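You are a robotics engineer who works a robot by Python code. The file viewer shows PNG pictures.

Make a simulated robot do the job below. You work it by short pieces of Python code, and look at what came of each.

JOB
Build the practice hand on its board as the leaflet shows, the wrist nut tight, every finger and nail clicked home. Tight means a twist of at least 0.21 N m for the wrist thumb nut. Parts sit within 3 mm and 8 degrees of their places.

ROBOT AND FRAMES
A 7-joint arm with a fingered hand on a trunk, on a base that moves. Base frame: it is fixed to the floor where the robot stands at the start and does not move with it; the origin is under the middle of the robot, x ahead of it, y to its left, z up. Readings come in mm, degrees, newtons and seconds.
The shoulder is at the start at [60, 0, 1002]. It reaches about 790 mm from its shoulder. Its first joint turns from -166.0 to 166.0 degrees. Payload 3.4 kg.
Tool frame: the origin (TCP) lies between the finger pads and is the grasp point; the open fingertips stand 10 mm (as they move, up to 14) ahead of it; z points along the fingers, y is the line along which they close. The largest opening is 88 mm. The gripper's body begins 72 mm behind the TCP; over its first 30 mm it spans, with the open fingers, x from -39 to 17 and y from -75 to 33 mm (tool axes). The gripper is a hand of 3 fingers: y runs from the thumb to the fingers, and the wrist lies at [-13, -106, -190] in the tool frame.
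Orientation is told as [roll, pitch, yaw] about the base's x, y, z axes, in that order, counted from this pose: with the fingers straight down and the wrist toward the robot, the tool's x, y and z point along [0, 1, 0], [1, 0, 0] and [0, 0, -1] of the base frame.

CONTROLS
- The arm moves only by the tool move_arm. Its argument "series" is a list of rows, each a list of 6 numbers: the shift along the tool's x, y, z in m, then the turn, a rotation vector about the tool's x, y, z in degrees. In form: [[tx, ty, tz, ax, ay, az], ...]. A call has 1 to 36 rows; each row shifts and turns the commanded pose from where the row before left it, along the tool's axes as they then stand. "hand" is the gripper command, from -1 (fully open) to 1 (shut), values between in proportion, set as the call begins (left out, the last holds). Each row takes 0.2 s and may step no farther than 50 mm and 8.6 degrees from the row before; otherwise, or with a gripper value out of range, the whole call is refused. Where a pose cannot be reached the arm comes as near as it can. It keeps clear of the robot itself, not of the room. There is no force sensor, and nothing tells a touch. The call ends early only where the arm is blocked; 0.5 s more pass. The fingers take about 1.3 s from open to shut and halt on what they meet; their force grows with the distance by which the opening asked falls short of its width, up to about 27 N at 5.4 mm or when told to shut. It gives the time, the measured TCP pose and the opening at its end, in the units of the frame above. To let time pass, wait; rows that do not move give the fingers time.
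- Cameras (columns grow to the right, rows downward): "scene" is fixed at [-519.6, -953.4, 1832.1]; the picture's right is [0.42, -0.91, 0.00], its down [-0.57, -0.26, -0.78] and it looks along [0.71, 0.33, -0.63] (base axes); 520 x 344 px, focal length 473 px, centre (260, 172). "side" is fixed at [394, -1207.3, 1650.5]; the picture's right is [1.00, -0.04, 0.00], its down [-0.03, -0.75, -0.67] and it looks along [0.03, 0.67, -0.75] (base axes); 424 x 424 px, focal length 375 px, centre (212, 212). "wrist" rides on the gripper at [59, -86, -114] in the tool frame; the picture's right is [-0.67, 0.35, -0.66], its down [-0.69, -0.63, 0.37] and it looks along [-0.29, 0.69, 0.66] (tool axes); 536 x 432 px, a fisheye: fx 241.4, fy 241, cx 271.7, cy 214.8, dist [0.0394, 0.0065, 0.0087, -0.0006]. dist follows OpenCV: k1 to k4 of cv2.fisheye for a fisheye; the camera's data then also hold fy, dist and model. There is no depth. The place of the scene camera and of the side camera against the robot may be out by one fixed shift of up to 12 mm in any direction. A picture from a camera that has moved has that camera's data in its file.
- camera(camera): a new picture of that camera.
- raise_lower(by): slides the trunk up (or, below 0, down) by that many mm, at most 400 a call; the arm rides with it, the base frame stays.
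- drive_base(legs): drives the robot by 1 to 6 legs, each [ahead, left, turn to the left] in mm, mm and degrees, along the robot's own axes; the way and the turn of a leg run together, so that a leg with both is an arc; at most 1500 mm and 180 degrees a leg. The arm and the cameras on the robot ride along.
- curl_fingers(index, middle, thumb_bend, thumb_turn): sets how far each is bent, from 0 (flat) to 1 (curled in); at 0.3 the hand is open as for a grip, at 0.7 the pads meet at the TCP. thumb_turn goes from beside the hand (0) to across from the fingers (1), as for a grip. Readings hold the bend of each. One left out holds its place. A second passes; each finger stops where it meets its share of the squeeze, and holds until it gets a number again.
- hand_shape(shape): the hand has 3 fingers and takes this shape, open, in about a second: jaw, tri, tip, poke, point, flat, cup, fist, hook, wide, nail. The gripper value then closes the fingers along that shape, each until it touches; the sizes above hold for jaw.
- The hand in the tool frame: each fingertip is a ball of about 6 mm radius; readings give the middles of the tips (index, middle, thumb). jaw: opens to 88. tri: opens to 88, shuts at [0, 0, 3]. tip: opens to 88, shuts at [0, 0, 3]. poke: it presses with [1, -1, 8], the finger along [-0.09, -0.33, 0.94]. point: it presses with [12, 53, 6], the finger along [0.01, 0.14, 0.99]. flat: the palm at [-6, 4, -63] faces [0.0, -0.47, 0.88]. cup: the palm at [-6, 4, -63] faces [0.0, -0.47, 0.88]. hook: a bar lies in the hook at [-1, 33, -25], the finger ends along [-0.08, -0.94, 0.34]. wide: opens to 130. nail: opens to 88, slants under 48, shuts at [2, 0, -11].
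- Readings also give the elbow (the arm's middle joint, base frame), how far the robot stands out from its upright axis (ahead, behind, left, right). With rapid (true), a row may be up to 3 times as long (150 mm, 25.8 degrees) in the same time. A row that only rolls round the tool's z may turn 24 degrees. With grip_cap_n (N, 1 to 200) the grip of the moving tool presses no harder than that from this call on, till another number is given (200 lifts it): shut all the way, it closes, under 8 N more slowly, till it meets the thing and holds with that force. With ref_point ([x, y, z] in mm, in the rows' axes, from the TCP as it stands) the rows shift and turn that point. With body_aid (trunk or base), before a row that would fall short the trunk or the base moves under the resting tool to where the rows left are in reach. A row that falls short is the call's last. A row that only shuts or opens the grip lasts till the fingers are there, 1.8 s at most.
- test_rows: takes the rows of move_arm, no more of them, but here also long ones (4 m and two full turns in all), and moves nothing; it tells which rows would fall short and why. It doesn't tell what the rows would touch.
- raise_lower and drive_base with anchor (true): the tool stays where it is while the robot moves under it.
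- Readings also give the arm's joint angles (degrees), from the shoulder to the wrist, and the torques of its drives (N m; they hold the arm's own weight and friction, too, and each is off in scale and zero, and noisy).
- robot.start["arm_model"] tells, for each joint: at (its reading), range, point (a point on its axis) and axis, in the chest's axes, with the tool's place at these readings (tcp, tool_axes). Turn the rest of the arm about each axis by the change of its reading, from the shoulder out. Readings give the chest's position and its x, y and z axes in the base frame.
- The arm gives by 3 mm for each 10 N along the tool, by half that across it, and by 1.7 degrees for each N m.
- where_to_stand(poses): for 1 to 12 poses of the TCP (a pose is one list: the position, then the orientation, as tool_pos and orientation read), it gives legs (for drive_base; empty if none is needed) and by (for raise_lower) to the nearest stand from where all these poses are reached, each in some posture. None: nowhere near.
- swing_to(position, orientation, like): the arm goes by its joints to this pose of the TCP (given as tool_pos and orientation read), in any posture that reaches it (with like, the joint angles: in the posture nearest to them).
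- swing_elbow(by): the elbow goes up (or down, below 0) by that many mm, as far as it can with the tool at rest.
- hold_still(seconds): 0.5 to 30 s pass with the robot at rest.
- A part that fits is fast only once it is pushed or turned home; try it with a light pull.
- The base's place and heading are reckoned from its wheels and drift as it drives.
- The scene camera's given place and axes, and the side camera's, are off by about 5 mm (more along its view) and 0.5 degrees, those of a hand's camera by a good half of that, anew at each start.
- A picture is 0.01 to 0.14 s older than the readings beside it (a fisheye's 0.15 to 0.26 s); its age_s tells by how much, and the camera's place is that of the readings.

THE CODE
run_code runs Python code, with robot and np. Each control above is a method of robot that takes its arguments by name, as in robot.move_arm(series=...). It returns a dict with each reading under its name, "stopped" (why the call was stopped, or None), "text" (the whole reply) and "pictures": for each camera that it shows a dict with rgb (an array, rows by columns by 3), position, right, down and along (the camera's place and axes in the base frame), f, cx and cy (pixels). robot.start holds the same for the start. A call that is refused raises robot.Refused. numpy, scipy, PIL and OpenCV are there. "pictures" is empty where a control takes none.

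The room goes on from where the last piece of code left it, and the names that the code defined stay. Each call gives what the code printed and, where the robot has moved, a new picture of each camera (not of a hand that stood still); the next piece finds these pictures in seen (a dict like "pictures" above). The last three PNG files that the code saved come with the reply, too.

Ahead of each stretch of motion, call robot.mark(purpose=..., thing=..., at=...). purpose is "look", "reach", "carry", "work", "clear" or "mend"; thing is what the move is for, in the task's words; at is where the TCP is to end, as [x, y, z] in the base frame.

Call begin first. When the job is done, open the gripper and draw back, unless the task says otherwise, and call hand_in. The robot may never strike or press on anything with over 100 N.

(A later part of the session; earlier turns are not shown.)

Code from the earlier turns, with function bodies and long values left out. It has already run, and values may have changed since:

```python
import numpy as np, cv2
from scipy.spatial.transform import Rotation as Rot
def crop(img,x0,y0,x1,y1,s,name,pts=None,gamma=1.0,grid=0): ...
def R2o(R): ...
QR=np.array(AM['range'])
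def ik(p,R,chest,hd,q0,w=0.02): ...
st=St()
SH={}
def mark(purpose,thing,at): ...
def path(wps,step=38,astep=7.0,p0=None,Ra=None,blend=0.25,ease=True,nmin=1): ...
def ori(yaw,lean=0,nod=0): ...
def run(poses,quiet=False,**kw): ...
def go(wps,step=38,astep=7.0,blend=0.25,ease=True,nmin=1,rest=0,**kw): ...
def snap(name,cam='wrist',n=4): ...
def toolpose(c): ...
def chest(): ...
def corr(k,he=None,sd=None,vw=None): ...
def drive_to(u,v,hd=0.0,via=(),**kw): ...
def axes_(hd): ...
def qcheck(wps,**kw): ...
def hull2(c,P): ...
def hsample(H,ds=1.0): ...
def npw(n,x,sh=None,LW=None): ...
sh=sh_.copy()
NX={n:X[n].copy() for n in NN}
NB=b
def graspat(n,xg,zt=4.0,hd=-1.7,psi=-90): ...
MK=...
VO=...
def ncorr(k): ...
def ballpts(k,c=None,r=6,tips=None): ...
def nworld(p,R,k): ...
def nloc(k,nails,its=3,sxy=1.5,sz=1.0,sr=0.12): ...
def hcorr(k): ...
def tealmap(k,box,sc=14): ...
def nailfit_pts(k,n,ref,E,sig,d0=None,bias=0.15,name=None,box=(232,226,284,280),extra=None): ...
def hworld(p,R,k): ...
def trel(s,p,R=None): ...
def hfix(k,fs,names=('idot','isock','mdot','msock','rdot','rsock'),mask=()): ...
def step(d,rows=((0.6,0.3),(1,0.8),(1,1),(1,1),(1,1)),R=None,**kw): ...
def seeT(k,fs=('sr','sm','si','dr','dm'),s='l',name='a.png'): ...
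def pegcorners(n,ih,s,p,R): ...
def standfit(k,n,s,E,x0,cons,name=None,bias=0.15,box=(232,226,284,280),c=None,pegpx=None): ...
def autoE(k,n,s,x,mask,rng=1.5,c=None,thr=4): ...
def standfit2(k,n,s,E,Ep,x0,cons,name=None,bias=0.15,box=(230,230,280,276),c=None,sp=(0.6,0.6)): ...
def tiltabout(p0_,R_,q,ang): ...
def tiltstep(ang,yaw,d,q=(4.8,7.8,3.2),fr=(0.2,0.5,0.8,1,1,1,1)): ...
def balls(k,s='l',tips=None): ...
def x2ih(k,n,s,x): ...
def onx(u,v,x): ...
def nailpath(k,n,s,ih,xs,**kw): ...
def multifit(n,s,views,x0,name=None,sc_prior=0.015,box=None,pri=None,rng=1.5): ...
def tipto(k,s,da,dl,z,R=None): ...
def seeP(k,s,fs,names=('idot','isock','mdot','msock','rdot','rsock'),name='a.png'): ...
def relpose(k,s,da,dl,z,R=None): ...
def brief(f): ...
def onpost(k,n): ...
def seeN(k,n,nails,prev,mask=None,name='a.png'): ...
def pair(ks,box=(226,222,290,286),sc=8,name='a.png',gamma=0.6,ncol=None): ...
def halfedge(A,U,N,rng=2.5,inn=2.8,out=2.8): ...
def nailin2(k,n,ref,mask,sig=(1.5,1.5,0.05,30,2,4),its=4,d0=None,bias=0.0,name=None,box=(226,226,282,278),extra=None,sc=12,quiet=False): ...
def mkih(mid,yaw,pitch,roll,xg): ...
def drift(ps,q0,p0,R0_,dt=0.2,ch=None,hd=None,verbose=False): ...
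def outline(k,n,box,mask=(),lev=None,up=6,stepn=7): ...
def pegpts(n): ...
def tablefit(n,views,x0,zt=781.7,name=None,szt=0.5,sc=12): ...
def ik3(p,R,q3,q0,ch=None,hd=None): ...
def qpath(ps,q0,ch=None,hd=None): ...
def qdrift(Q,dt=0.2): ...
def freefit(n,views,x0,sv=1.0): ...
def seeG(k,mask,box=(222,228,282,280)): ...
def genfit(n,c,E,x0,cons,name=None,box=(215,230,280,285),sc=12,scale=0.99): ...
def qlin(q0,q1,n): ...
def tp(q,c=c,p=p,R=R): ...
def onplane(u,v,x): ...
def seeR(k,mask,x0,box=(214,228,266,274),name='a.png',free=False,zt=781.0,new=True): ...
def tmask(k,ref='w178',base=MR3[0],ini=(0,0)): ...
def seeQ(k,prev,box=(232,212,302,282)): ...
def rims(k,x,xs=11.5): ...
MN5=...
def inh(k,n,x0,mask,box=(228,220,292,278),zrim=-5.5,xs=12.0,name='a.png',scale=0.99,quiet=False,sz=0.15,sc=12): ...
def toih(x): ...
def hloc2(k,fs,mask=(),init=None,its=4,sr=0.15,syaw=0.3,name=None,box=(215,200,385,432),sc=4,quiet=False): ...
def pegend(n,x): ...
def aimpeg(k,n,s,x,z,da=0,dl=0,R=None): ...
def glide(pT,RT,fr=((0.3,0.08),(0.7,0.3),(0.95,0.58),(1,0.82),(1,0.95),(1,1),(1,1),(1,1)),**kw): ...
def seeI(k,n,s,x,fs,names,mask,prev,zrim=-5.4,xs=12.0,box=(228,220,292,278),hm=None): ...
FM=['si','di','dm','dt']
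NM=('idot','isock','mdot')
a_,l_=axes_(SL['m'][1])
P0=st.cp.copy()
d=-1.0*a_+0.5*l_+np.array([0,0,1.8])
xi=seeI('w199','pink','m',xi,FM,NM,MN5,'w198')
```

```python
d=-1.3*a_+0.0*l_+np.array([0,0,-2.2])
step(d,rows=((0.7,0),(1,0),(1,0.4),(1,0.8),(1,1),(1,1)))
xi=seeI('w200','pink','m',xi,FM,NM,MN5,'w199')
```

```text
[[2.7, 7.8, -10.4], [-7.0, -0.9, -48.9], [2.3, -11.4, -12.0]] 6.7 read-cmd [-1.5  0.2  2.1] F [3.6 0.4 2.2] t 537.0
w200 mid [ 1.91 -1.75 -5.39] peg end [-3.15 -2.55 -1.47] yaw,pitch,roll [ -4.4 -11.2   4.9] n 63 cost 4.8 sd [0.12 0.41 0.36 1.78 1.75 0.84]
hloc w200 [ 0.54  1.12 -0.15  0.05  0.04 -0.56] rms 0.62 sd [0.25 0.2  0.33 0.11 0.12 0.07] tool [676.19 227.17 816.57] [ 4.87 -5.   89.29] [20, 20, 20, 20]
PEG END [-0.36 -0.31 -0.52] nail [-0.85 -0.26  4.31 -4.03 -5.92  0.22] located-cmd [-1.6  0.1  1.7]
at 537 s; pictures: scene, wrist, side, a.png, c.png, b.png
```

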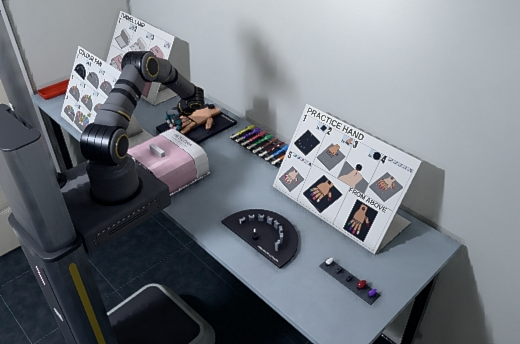

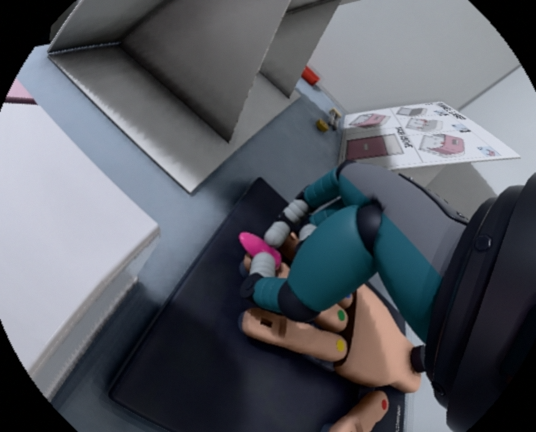

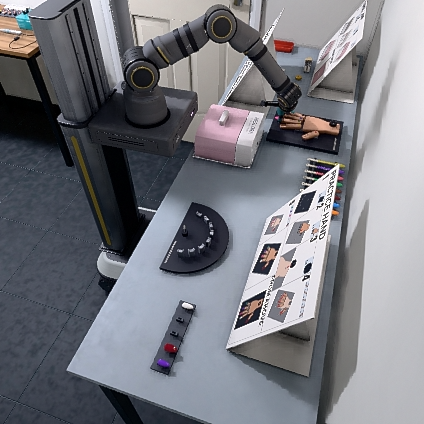

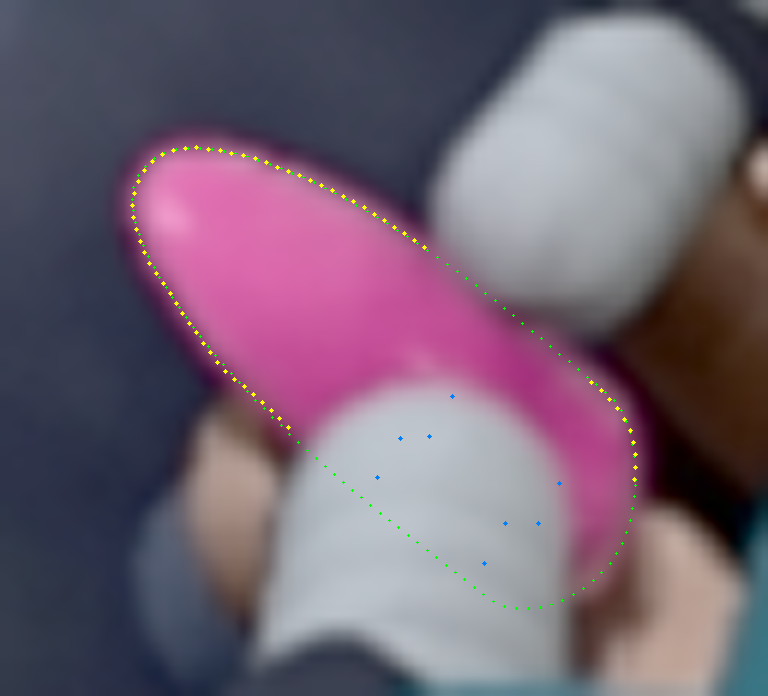

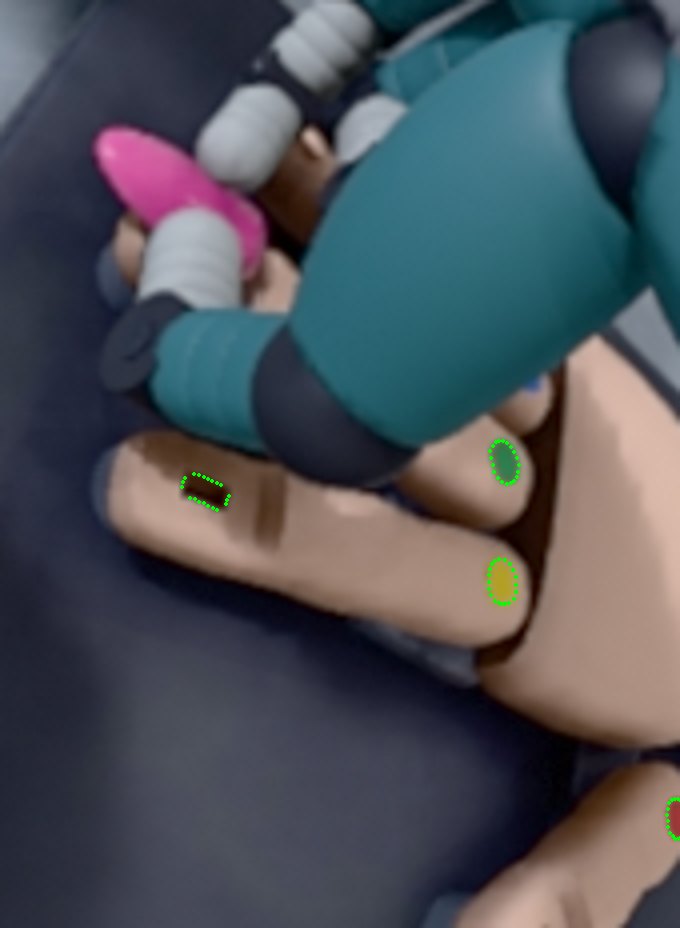

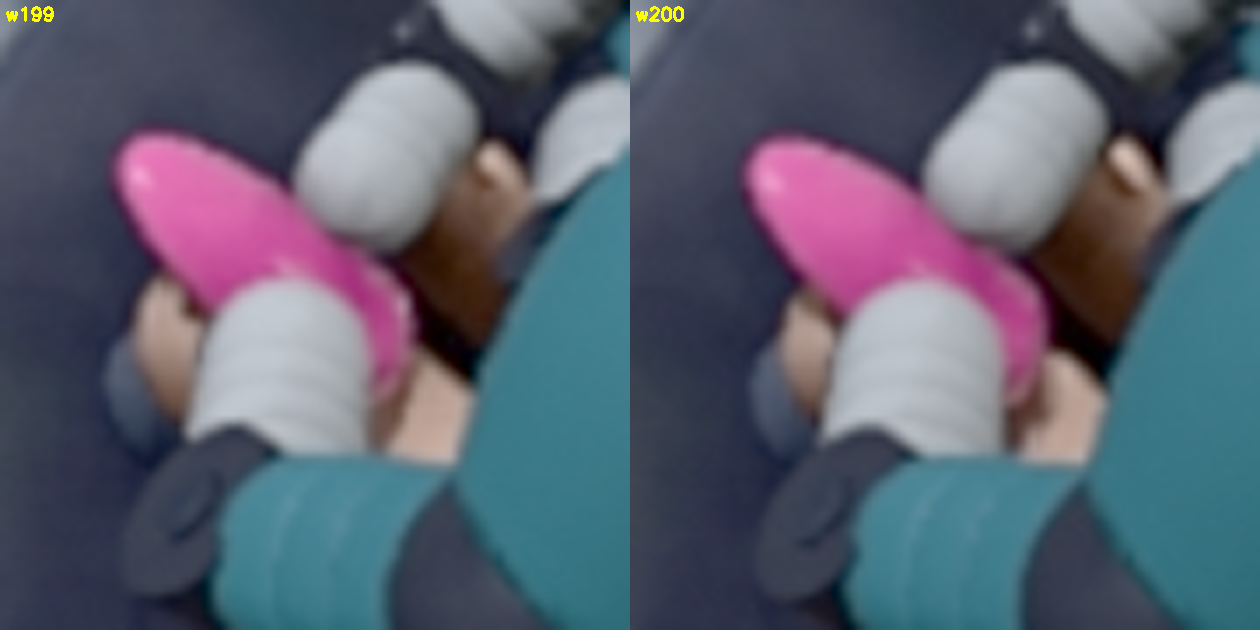

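```python
d=0.3*a_+0.2*l_+np.array([0,0,-1.8])
step(d,rows=((0.7,0.3),(1,0.7),(1,1),(1,1)))
xi=seeI('w201','pink','m',xi,FM,NM,MN5,'w200')
```

```text
[[2.7, 7.8, -10.4], [-7.0, -0.9, -48.9], [2.3, -11.4, -12.0]] 6.5 read-cmd [-0.9 -0.1  1.4] F [ 1.3 -1.6  3. ] t 537.9
w201 mid [ 1.8  -1.62 -5.39] peg end [-3.16 -2.27 -1.32] yaw,pitch,roll [-2.5 -9.4  5.1] n 65 cost 3.3 sd [0.09 0.35 0.3  1.45 1.4  0.75]
hloc w201 [ 0.51  1.04 -0.18  0.09  0.09 -0.51] rms 0.57 sd [0.26 0.21 0.34 0.12 0.12 0.08] tool [676.36 226.93 815.9 ] [ 4.78 -5.01 89.28] [20, 20, 20, 20]
PEG END [-0.19 -0.27 -1.31] nail [-0.57 -0.23  3.53 -2.   -4.42  0.33] located-cmd [-1.7 -0.3  2.8]
at 538 s; pictures: scene, wrist, side, a.png, c.png, b.png
```

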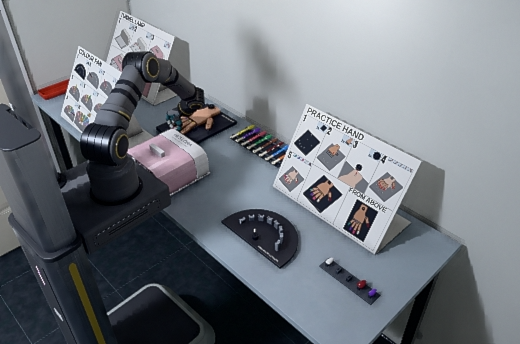

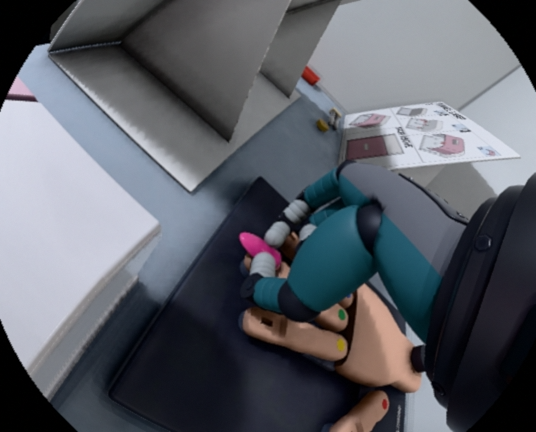

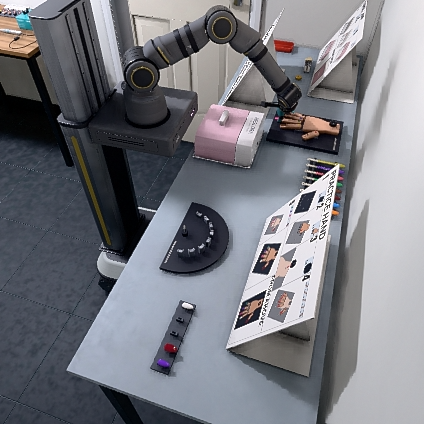

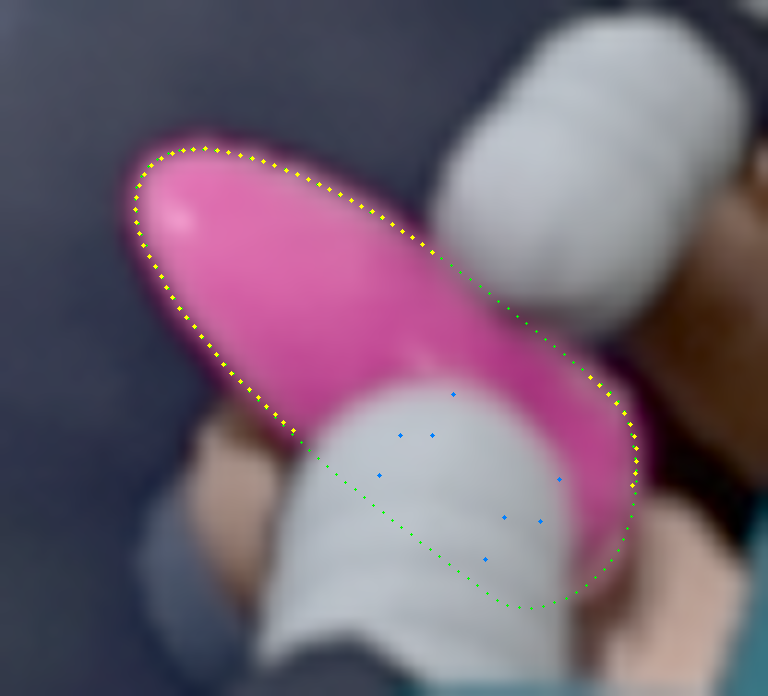

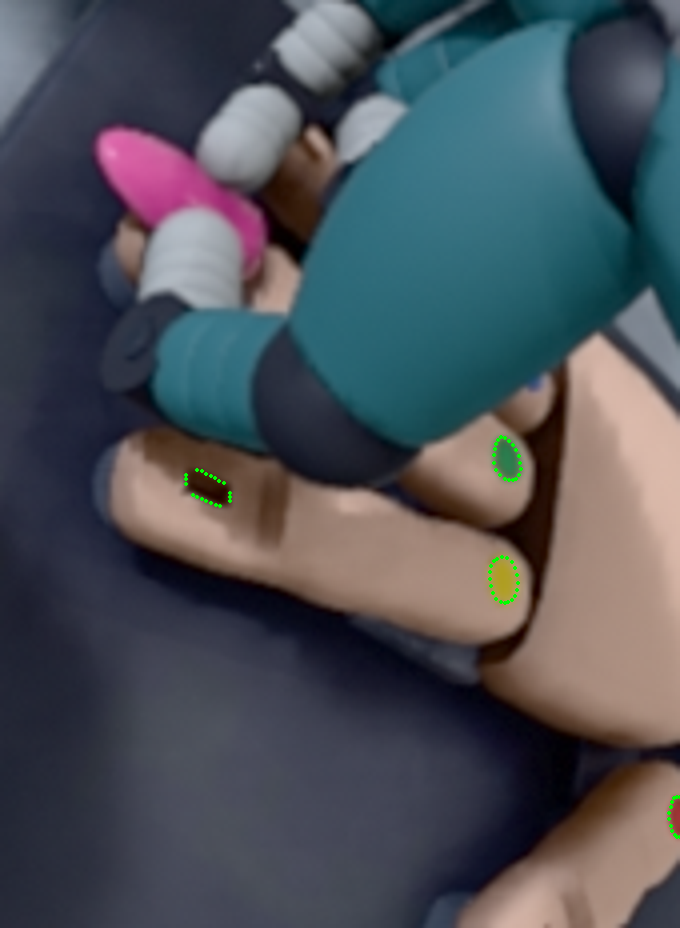

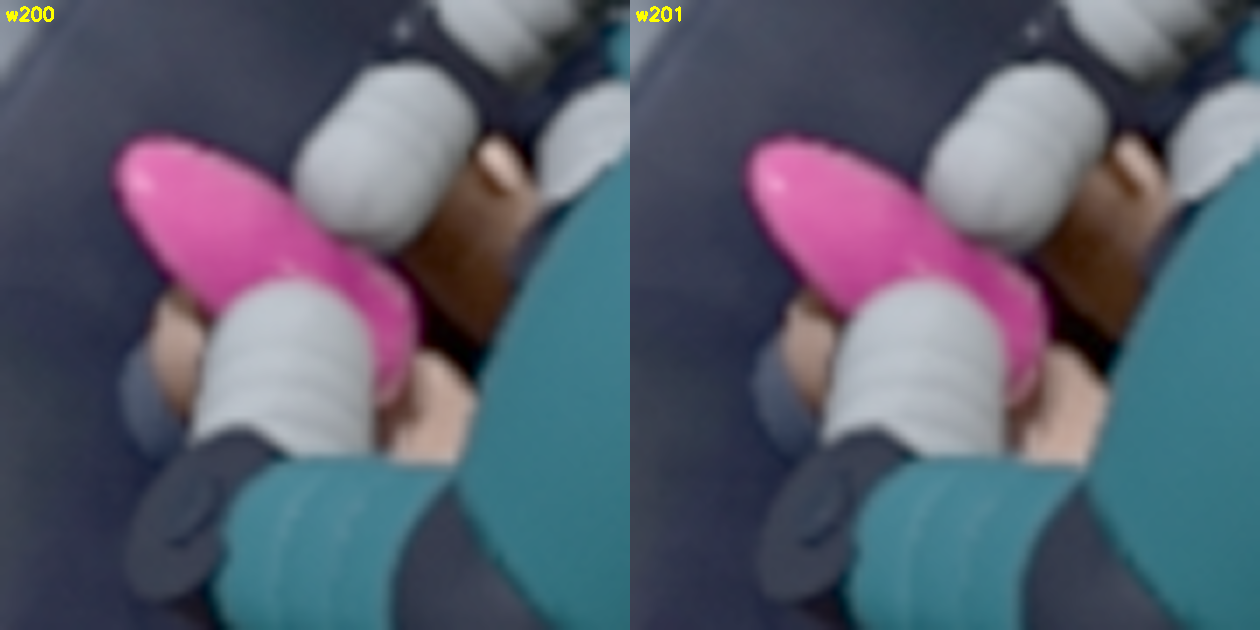

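```python
d=0.4*a_+0.2*l_+np.array([0,0,-1.8])
step(d,rows=((0.7,0.3),(1,0.7),(1,1),(1,1)))
xi=seeI('w202','pink','m',xi,FM,NM,MN5,'w201')
```

```text
[[2.7, 7.8, -10.4], [-6.8, -3.1, -46.9], [2.3, -11.4, -12.0]] 6.8 read-cmd [-1.2 -0.2  3. ] F [ 3.2 -1.7  2. ] t 538.9
w202 mid [ 1.73 -1.87 -5.39] peg end [-2.99 -2.58 -1.05] yaw,pitch,roll [-2.8 -6.1  5.7] n 63 cost 3.9 sd [0.09 0.36 0.32 1.51 1.48 0.75]
hloc w202 [ 0.6   0.77 -0.26 -0.02  0.02 -0.29] rms 0.61 sd [0.26 0.21 0.32 0.11 0.11 0.07] tool [676.69 226.56 813.61] [ 4.86 -4.99 89.28] [20, 20, 20, 20]
PEG END [-0.05 -0.91 -3.89] nail [-0.13 -0.83  0.96 -2.03 -1.04  0.95] located-cmd [-1.8 -0.9  2.3]
at 539 s; pictures: scene, wrist, side, a.png, c.png, b.png
```

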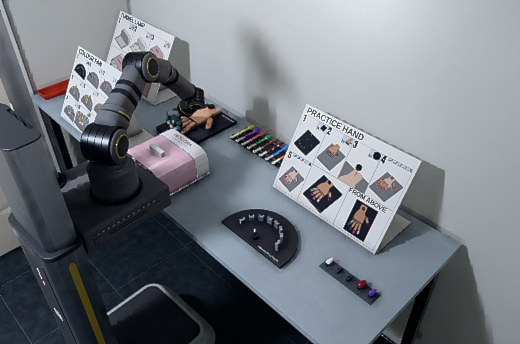

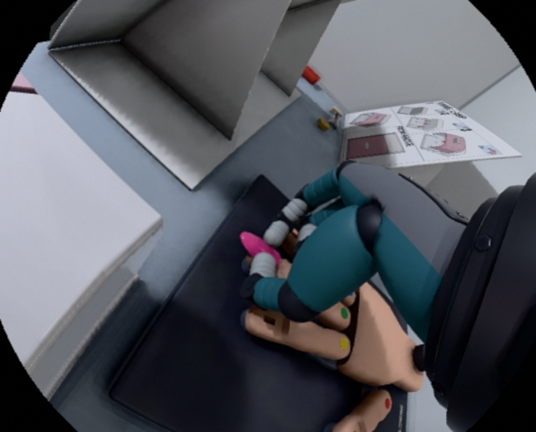

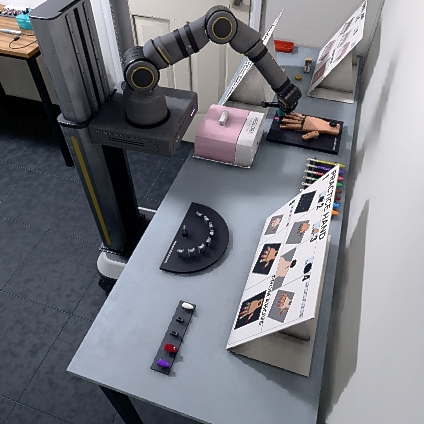

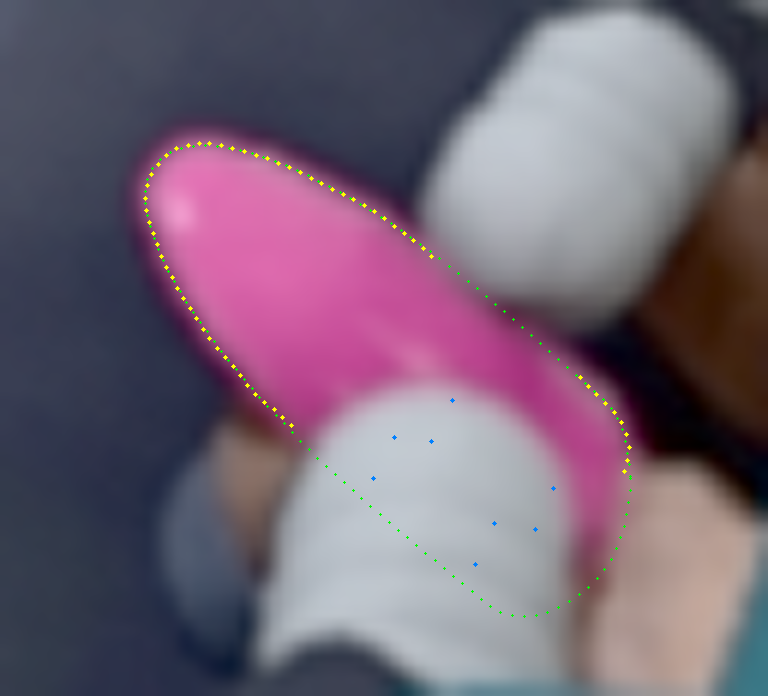

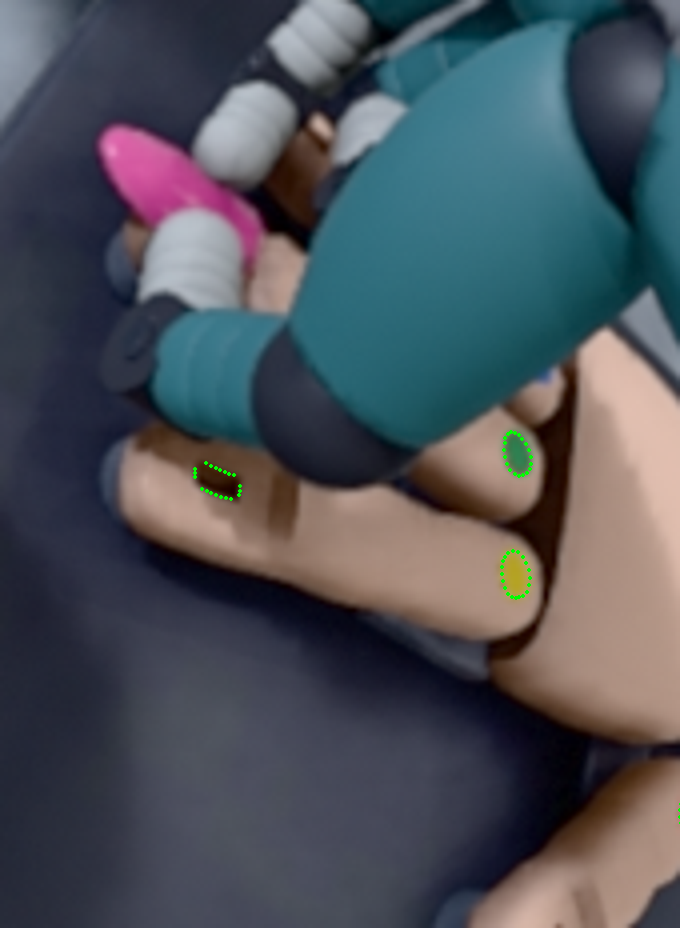

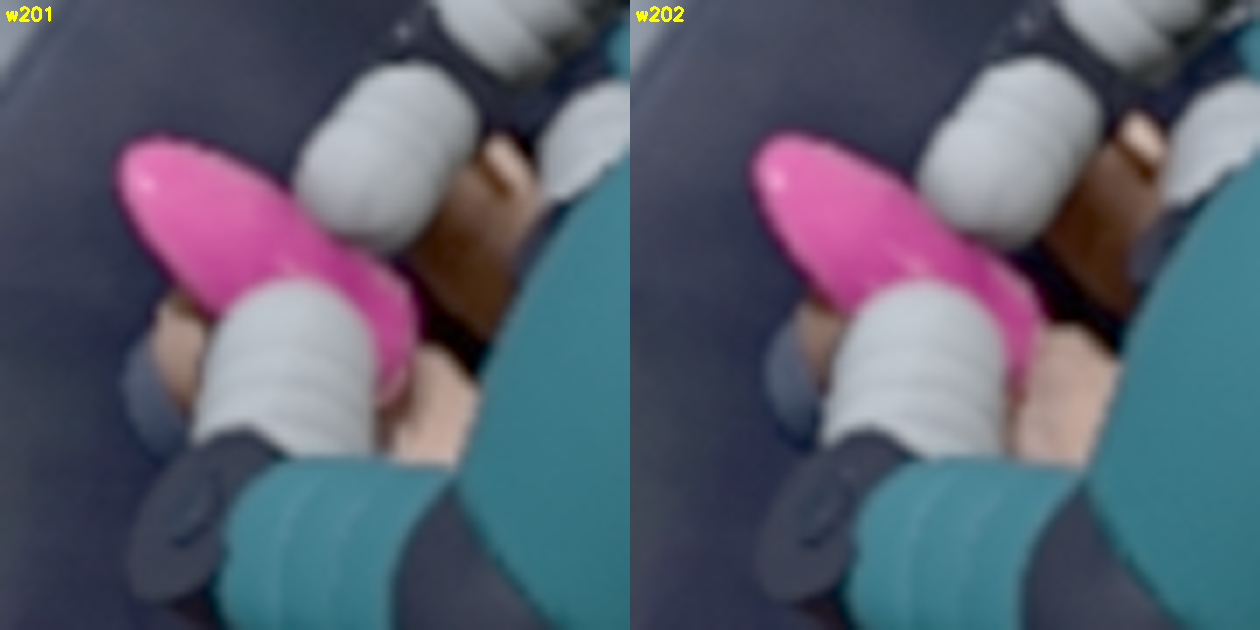

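```python
mark('clear','pink nail',st.cp+[0,0,24])
pa=st.cp.copy()
run([(pa+[0,0,z],st.cR) for z in (0.3,0.8,1.2,1.5)],quiet=True,hand=1-2*15/88)
print(st.r['fingertips'],st.r['width'])
snap('w203'); pair(['w202','w203'],box=(222,212,312,302),sc=7,name='b.png',gamma=0.6)
```

```text
[[1.9, 14.5, -9.6], [-7.2, -3.2, -39.1], [1.9, -15.1, -11.0]] 16.1
at 541 s; pictures: scene, wrist, side, b.png
```

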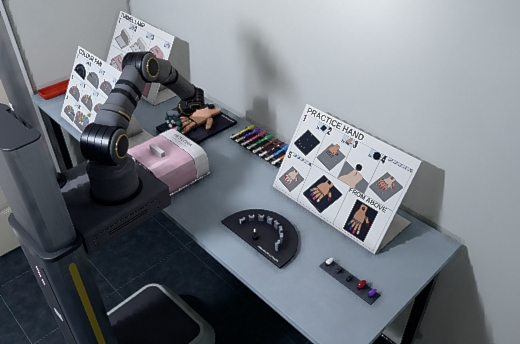

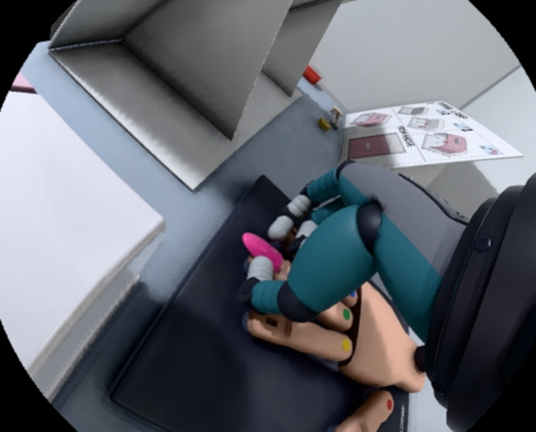

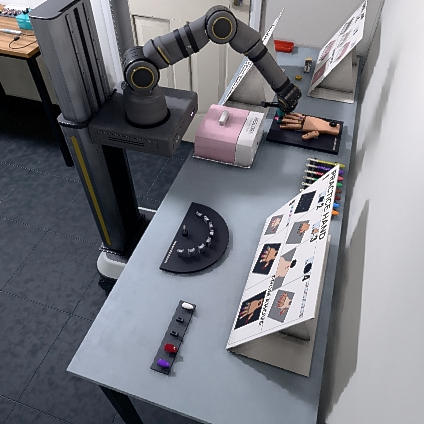

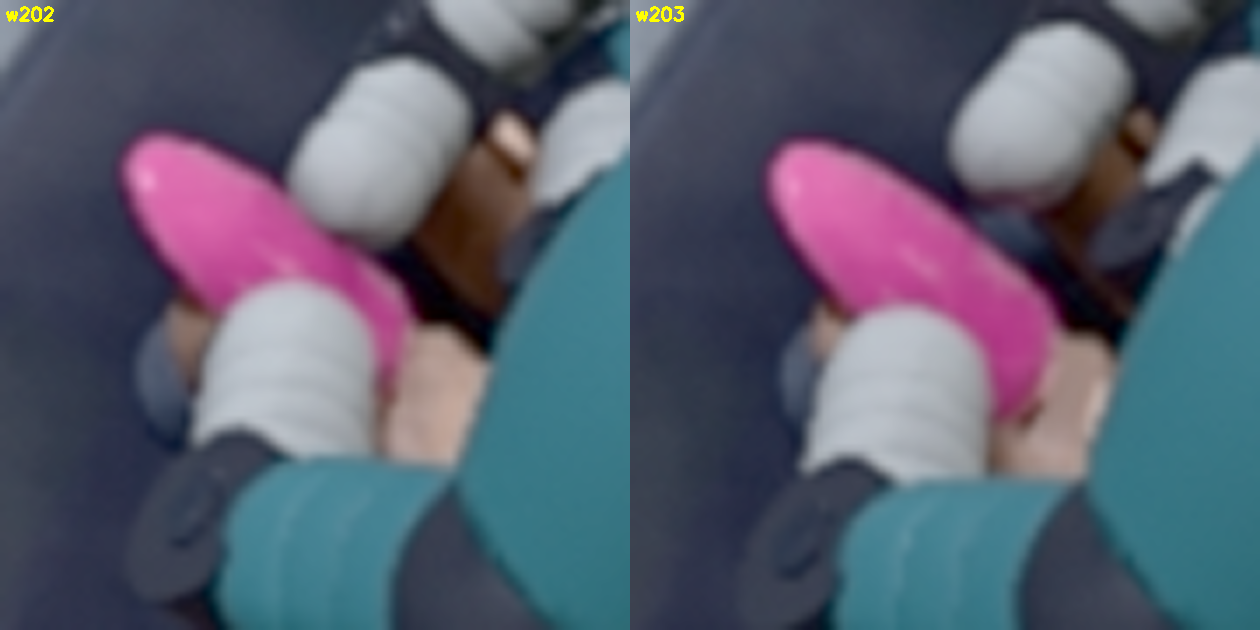

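```python
ch,hd=chest(); print(ch,hd,st.cp,R2o(st.cR)); print(QR.T)
def sim(wps,q0,ch,hd,p0,Ra,show=6,**kw):
    ps=path(wps,p0=p0,Ra=Ra,**kw); Q=[np.array(q0,float)]; er=[]
    for p,R in ps:
        s=ik(p,R,ch,hd,Q[-1]); Q.append(s[0]); er.append(s[1])
    Q=np.array(Q); 
    for i in list(range(1,len(Q),show))+[len(Q)-1]: print(i,ps[i-1][0].round(0),R2o(ps[i-1][1]).round(0),Q[i].round(0),np.round(er[i-1],1))
    print('max step',np.abs(np.diff(Q,axis=0)).max(0).round(1)); return ps,Q
w1=[(st.cp+[0,0,22],st.cR),(np.array([700,215,868.]),ori(72)),(np.array([712,150,890.]),ori(45))]
ps,Q=sim(w1,st.q,ch,hd,st.cp,st.cR)
ch2=ch+[0,-144,0]
pW,RW=graspat('white',10,zt=30,psi=-90)
print(pW,R2o(RW))
w2=[(np.array([665,-250,890.]),ori(-25)),(np.array([607,-545,872.]),ori(-82)),(pW,RW)]
ps2,Q2=sim(w2,Q[-1],ch2,hd,w1[-1][0]+[0,-144,0],w1[-1][1],show=3)
```

```text
[ 212.82  -58.69 1097.85] 0.9239519322006102 [678.48 227.45 812.81] [ 4.92 -4.64 89.6 ]
[[-164.  -84. -147.    2. -164. -115. -172.]
 [ 164.  118.  147.  147.  164.  115.  172.]]
1 [681. 226. 826.] [ 5. -4. 88.] [ -30.   56.  -13.   85. -107.  -52.   63.] 0.0
7 [709. 168. 884.] [ 0. -0. 53.] [-35.  37. -20. 105. -98. -29.  79.] 0.0
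9 [712. 150. 890.] [ 0.  0. 45.] [-35.  35. -21. 108. -96. -25.  82.] 0.0
max step [1.8 4.4 1.4 3.6 2.3 4.8 3.5]
[ 589.48 -599.22  828.05] [  0.    0.  -91.7]
1 [710.  -4. 890.] [ 0.  0. 42.] [-35.  33. -21. 110. -93. -23.  81.] 0.0
4 [697. -74. 890.] [ 0.  0. 23.] [-36.  27. -26. 122. -73. -16.  72.] 0.0
7 [ 684. -149.  890.] [0. 0. 3.] [-43.  25. -39. 130. -53. -12.  65.] 0.0
10 [ 670. -224.  890.] [  0.   0. -18.] [-47.  27. -50. 133. -41.  -9.  68.] 0.0
13 [ 651. -320.  886.] [  0.   0. -38.] [-37.  30. -53. 133. -37.  -5.  73.] 0.0
16 [ 630. -426.  879.] [  0.   0. -59.] [-17.  34. -46. 126. -35.   0.  77.] 0.0
19 [ 609. -532.  869.] [  0.   0. -79.] [  6.  41. -36. 111. -28.  10.  77.] 0.0
22 [ 589. -599.  828.] [  0.   0. -92.] [ 19.  53. -32.  97. -23.  14.  79.] 0.0
22 [ 589. -599.  828.] [  0.   0. -92.] [ 19.  53. -32.  97. -23.  14.  79.] 0.0
max step [7.9 5.1 4.9 6.1 7.9 3.5 3.7]
at 541 s; pictures: none, as the robot has not moved
```

```python
mark('clear','pink nail',w1[-1][0])
w1=[(st.cp+[0,0,12],st.cR),(st.cp+[2,-1,28],st.cR),(np.array([700,215,868.]),ori(72)),(np.array([712,150,890.]),ori(45))]
go(w1,step=30,astep=6.5,quiet=True,hand=1-2*18/88)
print(st.p,st.q,st.r['stopped'])
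mark('reach','white nail',graspat('white',10,zt=-6)[0])
drive_to(212.7,-205,hd=0.7)
print(st.p,st.cp,st.q,chest(),st.r['stopped'])
```

```text
[709.41 149.9  890.55] [-36.   33.2 -21.5 108.4 -97.4 -25.1  83.9] None
t 544.5 stop None p [710.06  10.26 890.95] o [-0.2 -0.1 44.7] w 17.1 nail bend [0.72, 0.93, 0.5, 1.0]
   q [-36.   33.2 -21.5 108.4 -97.5 -25.1  84. ] elbow [ 419.48 -105.91 1289.4 ] base [ 208.47 -195.91] 0.0 chest z 1086.5 tq [-0.3, -9.13, -1.08, -4.28, 0.15, -0.05, 0.06]
   base now [ 209.27 -199.95] 0.5046182124954234
[710.06  10.26 890.95] [710.98   8.9  889.07] [-36.   33.2 -21.5 108.4 -97.5 -25.1  84. ] (array([ 211.2 , -197.34, 1088.75]), np.float64(0.7046702791604258)) None
at 544 s; pictures: scene, wrist, side
```

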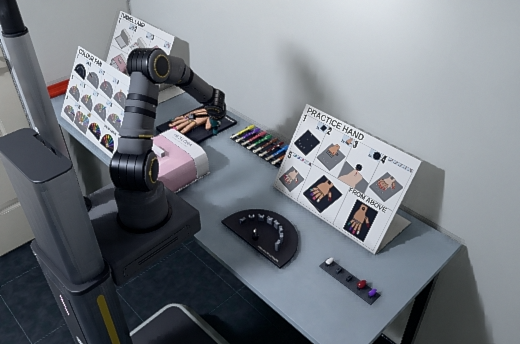

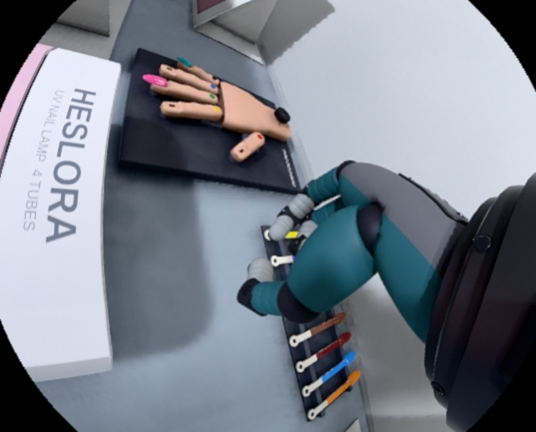

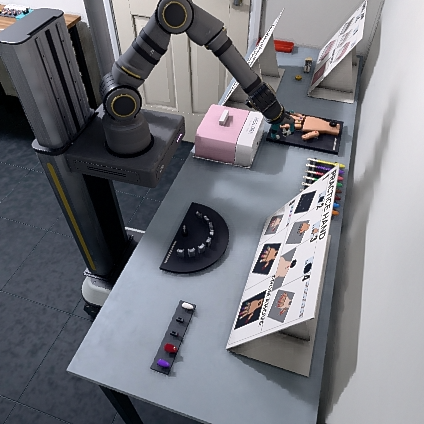

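```python
pW,RW=graspat('white',10,zt=26,psi=-90); pW=pW+[0,-0.8,0]
w2=[(np.array([665,-250,890.]),ori(-25)),(np.array([607,-545,868.]),ori(-83)),(pW+[2,6,16],RW),(pW,RW)]
print(qcheck(w2,step=34,astep=6.5))
go(w2,step=34,astep=6.5,quiet=True,rest=2)
print(st.p,st.cp,st.q,st.r['stopped'],st.r['time_s'])
snap('w204'); crop(SH['w204']['rgb']*1.0,150,130,350,380,4,'a.png',gamma=0.7,grid=20,pts=np.vstack([hsample(hull2(corr('w204'),npw(m,NX[m])),2)[0] for m in ('white','red','purple')]))
print({k:v.round(2) for k,v in list(VO.items())[-6:]}); print(MK['w111'])
```

```text
("min clearance 92 ('hand', 'lamp') at [709.0, -0.0, 889.0] | end 113 ('cam', 'leaf') ik err 0.0 q [ 20.  52. -31.  96. -25.  16.  80.] elbow [ 477. -288. 1225.]", array([ 20.34,  52.15, -30.58,  96.01, -25.04,  15.6 ,  79.8 ]))
[ 587.83 -600.37  823.85] [ 589.48 -600.02  824.05] [ 19.9  50.9 -31.1  96.8 -24.   16.1  78.2] None 550.5
{'w152': array([ 0.75,  2.74,  2.  , -0.01,  0.04,  0.06]), 'w153': array([ 0.85,  2.78,  2.12,  0.  , -0.02,  0.15]), 'w154': array([ 0.51,  1.87,  0.27, -0.1 , -0.04,  0.28]), 'w155': array([ 0.59,  2.56, -0.6 , -0.05, -0.03,  0.25]), 'w156': array([ 0.17,  2.28, -0.59, -0.06,  0.05,  0.12]), 'w157': array([ 0.07,  2.38, -0.14, -0.12, -0.04, -0.07])}
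[[(236, 262), (256, 258), (272, 258), (282, 255), (300, 250), (330, 320), (262, 303), (236, 290)], [(248, 243), (256, 222), (268, 206), (292, 192), (298, 184), (330, 180), (330, 260), (272, 262), (256, 250)]]
at 550 s; pictures: scene, wrist, side, a.png
```

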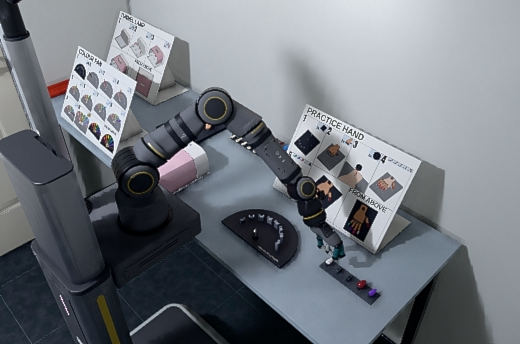

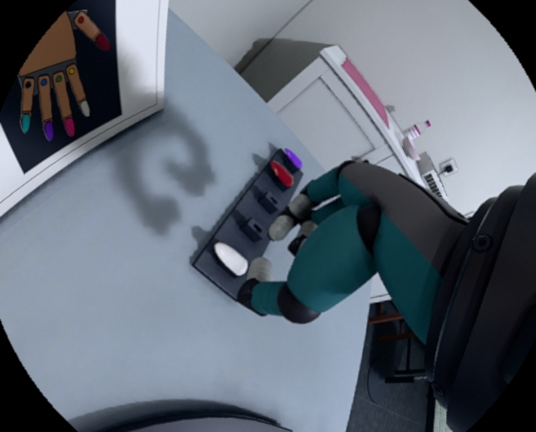

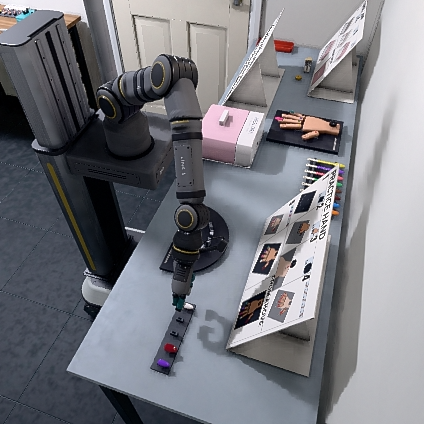

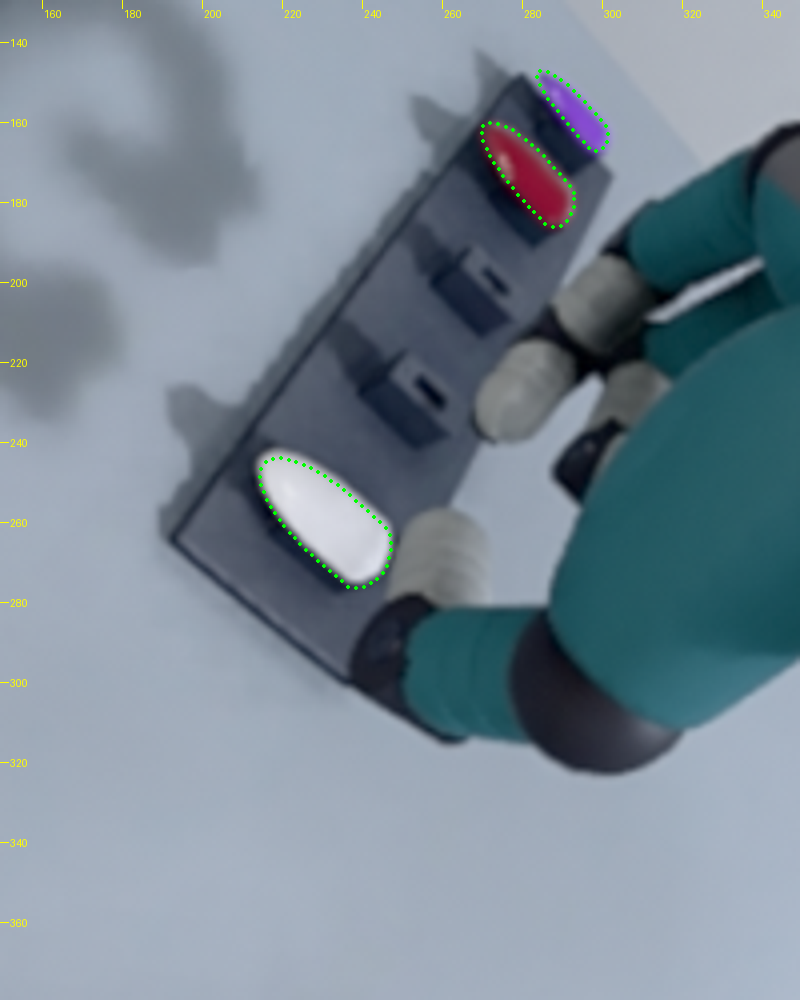

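```python
MO=[[(244,282),(246,262),(252,254),(262,253),(272,258),(274,280),(300,280),(300,320),(236,320),(236,290)],[(265,235),(268,220),(280,210),(300,195),(310,210),(292,236),(280,243),(270,243)]]
VO['w204']=np.array([0.6,1.0,0,0,0,0.1]); MK['w204']=MO
p,R=nloc('w204',['white','red','purple'],sxy=3,sz=2)
ih=onpost('w204','white'); print('nail in tool',np.round(ih[0],2),np.round(Rot.from_matrix(ih[1]).as_euler('xyz',degrees=True),2), 'located-cmd',p-st.cp)
c=ncorr('w204'); crop(SH['w204']['rgb']*1.0,190,130,320,300,6,'a.png',gamma=0.7,grid=20,pts=np.vstack([hsample(hull2(c,npw(m,NX[m])),2)[0] for m in ('white','red','purple')]+[ballpts('w204')]))
print(NX['white'],NB,sh)
```

```text
nloc w204 [-0.26  1.42  0.84  0.02 -0.02  0.08] rms 0.84 tool [ 587.38 -598.38  824.72] [ -0.17   0.07 -91.61]
nail in tool [-7.8   0.8  26.69] [179.93   0.17   0.46] located-cmd [-2.1   1.64  0.67]
[ 579.49 -598.92  798.05   -2.07    0.      0.  ] 0.2478132314772394 [0.32 0.63 1.65 2.11 0.05 4.61 1.01]
at 550 s; pictures: a.png
```

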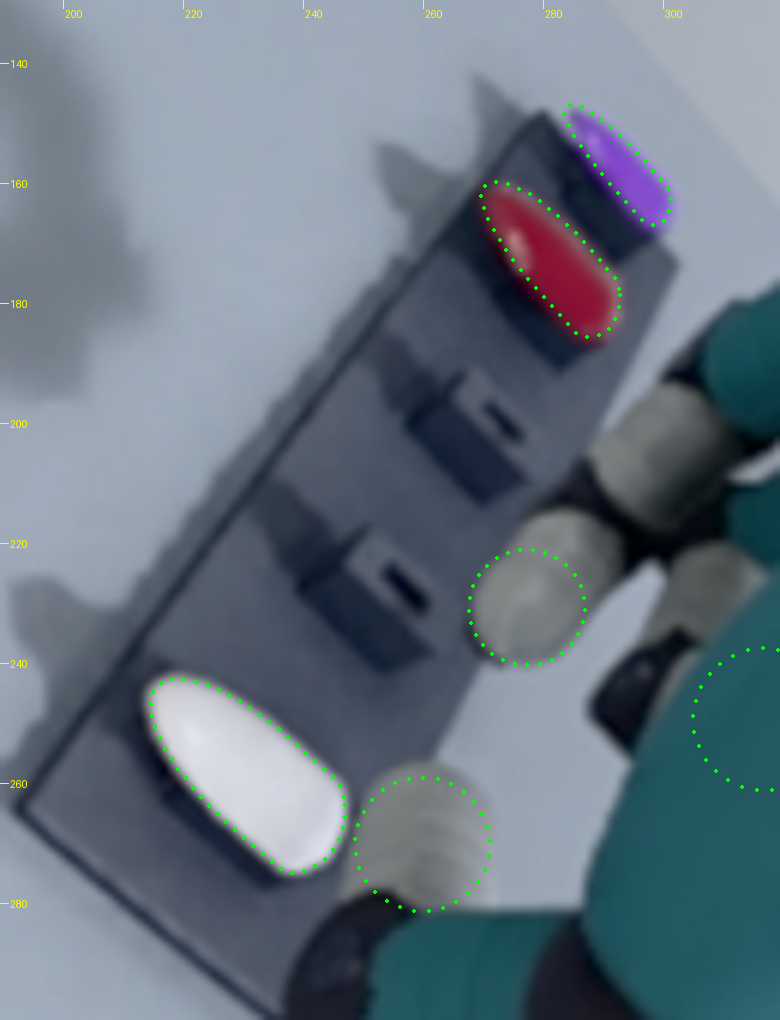

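```python
def pinchT(n,xg=10.0,yc=-0.8,zr=-6.3,psi=-90):
    R=ori(NX[n][3]+psi); a,l=axes_(NX[n][3]); q=np.r_[NX[n][:2],NX[n][2]+1.15]+xg*a
    return q-R@np.array([0,yc,zr]),R
pT,RT=pinchT('white'); print(pT,R2o(RT))
pc,Rc=nworld(pT+[0,0,5],RT,'w204'); print(pc,R2o(Rc),st.cp)
glide(pc,Rc,fr=((0.4,0.12),(0.8,0.38),(1,0.68),(1,0.9),(1,1),(1,1),(1,1)))
seeN('w205','white',['white','red','purple'],'w204',mask=MO); p,R=toolpose(ncorr('w205')); print('to go',pT-p)
```

```text
[ 589.45 -600.08  792.9 ] [  0.     0.   -92.07]
[ 591.55 -601.72  797.23] [  0.17  -0.07 -92.16] [ 589.48 -600.02  824.05]
[[2.3, 15.5, -9.7], [-7.2, -3.2, -39.1], [2.0, -16.1, -10.9]] 17.1 read-cmd [ 0.29 -0.07  0.02] t 551.9
nloc w205 [ 0.02  1.58  1.22 -0.12 -0.05  0.16] rms 1.18 tool [ 592.13 -599.9   797.11] [ -0.13  -0.02 -91.98]
nail in tool [-12.67  -0.54  -0.91] [-179.98    0.13    0.09]
to go [-2.67 -0.18 -4.21]
at 552 s; pictures: scene, wrist, side, a.png
```

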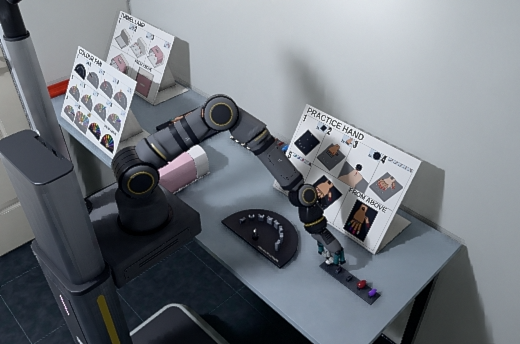

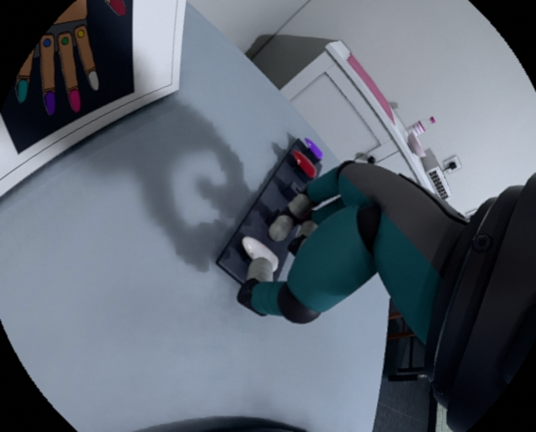

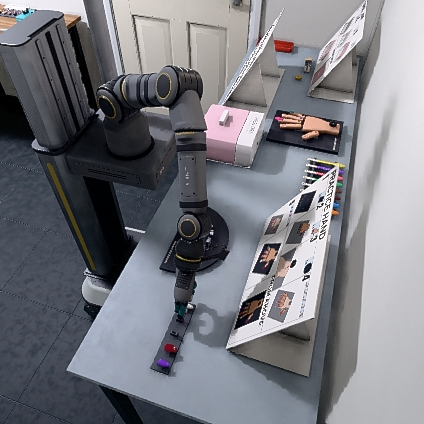

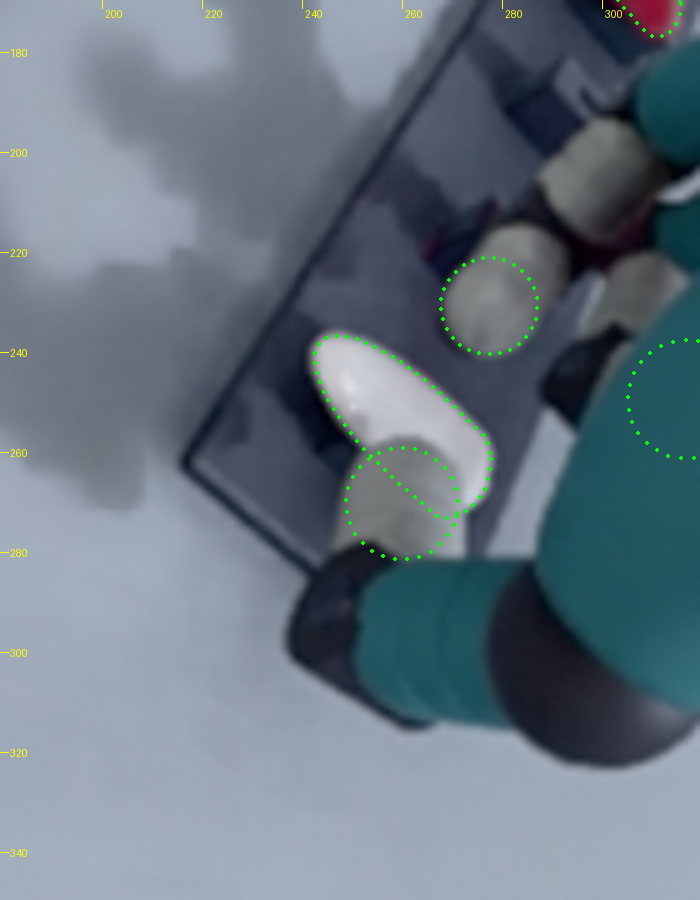

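```python
step([-2.9,-0.2,-4.2],rows=((0.6,0.35),(1,0.8),(1,1),(1,1)))
seeN('w206','white',['white','red','purple'],'w205',mask=MO); p,R=toolpose(ncorr('w206')); print('to go',pT-p)
```

```text
[[2.3, 15.5, -9.7], [-7.2, -3.2, -39.1], [2.0, -16.1, -10.9]] 17.1 read-cmd [1.03 0.52 1.22] t 552.9
nloc w206 [-0.29  1.6   0.82 -0.07 -0.03  0.23] rms 1.02 tool [ 589.14 -599.28  794.59] [ -0.15  -0.04 -91.91]
nail in tool [-9.67 -0.04 -3.43] [-179.96    0.15    0.15]
to go [ 0.31 -0.8  -1.69]
at 553 s; pictures: scene, wrist, side, a.png
```

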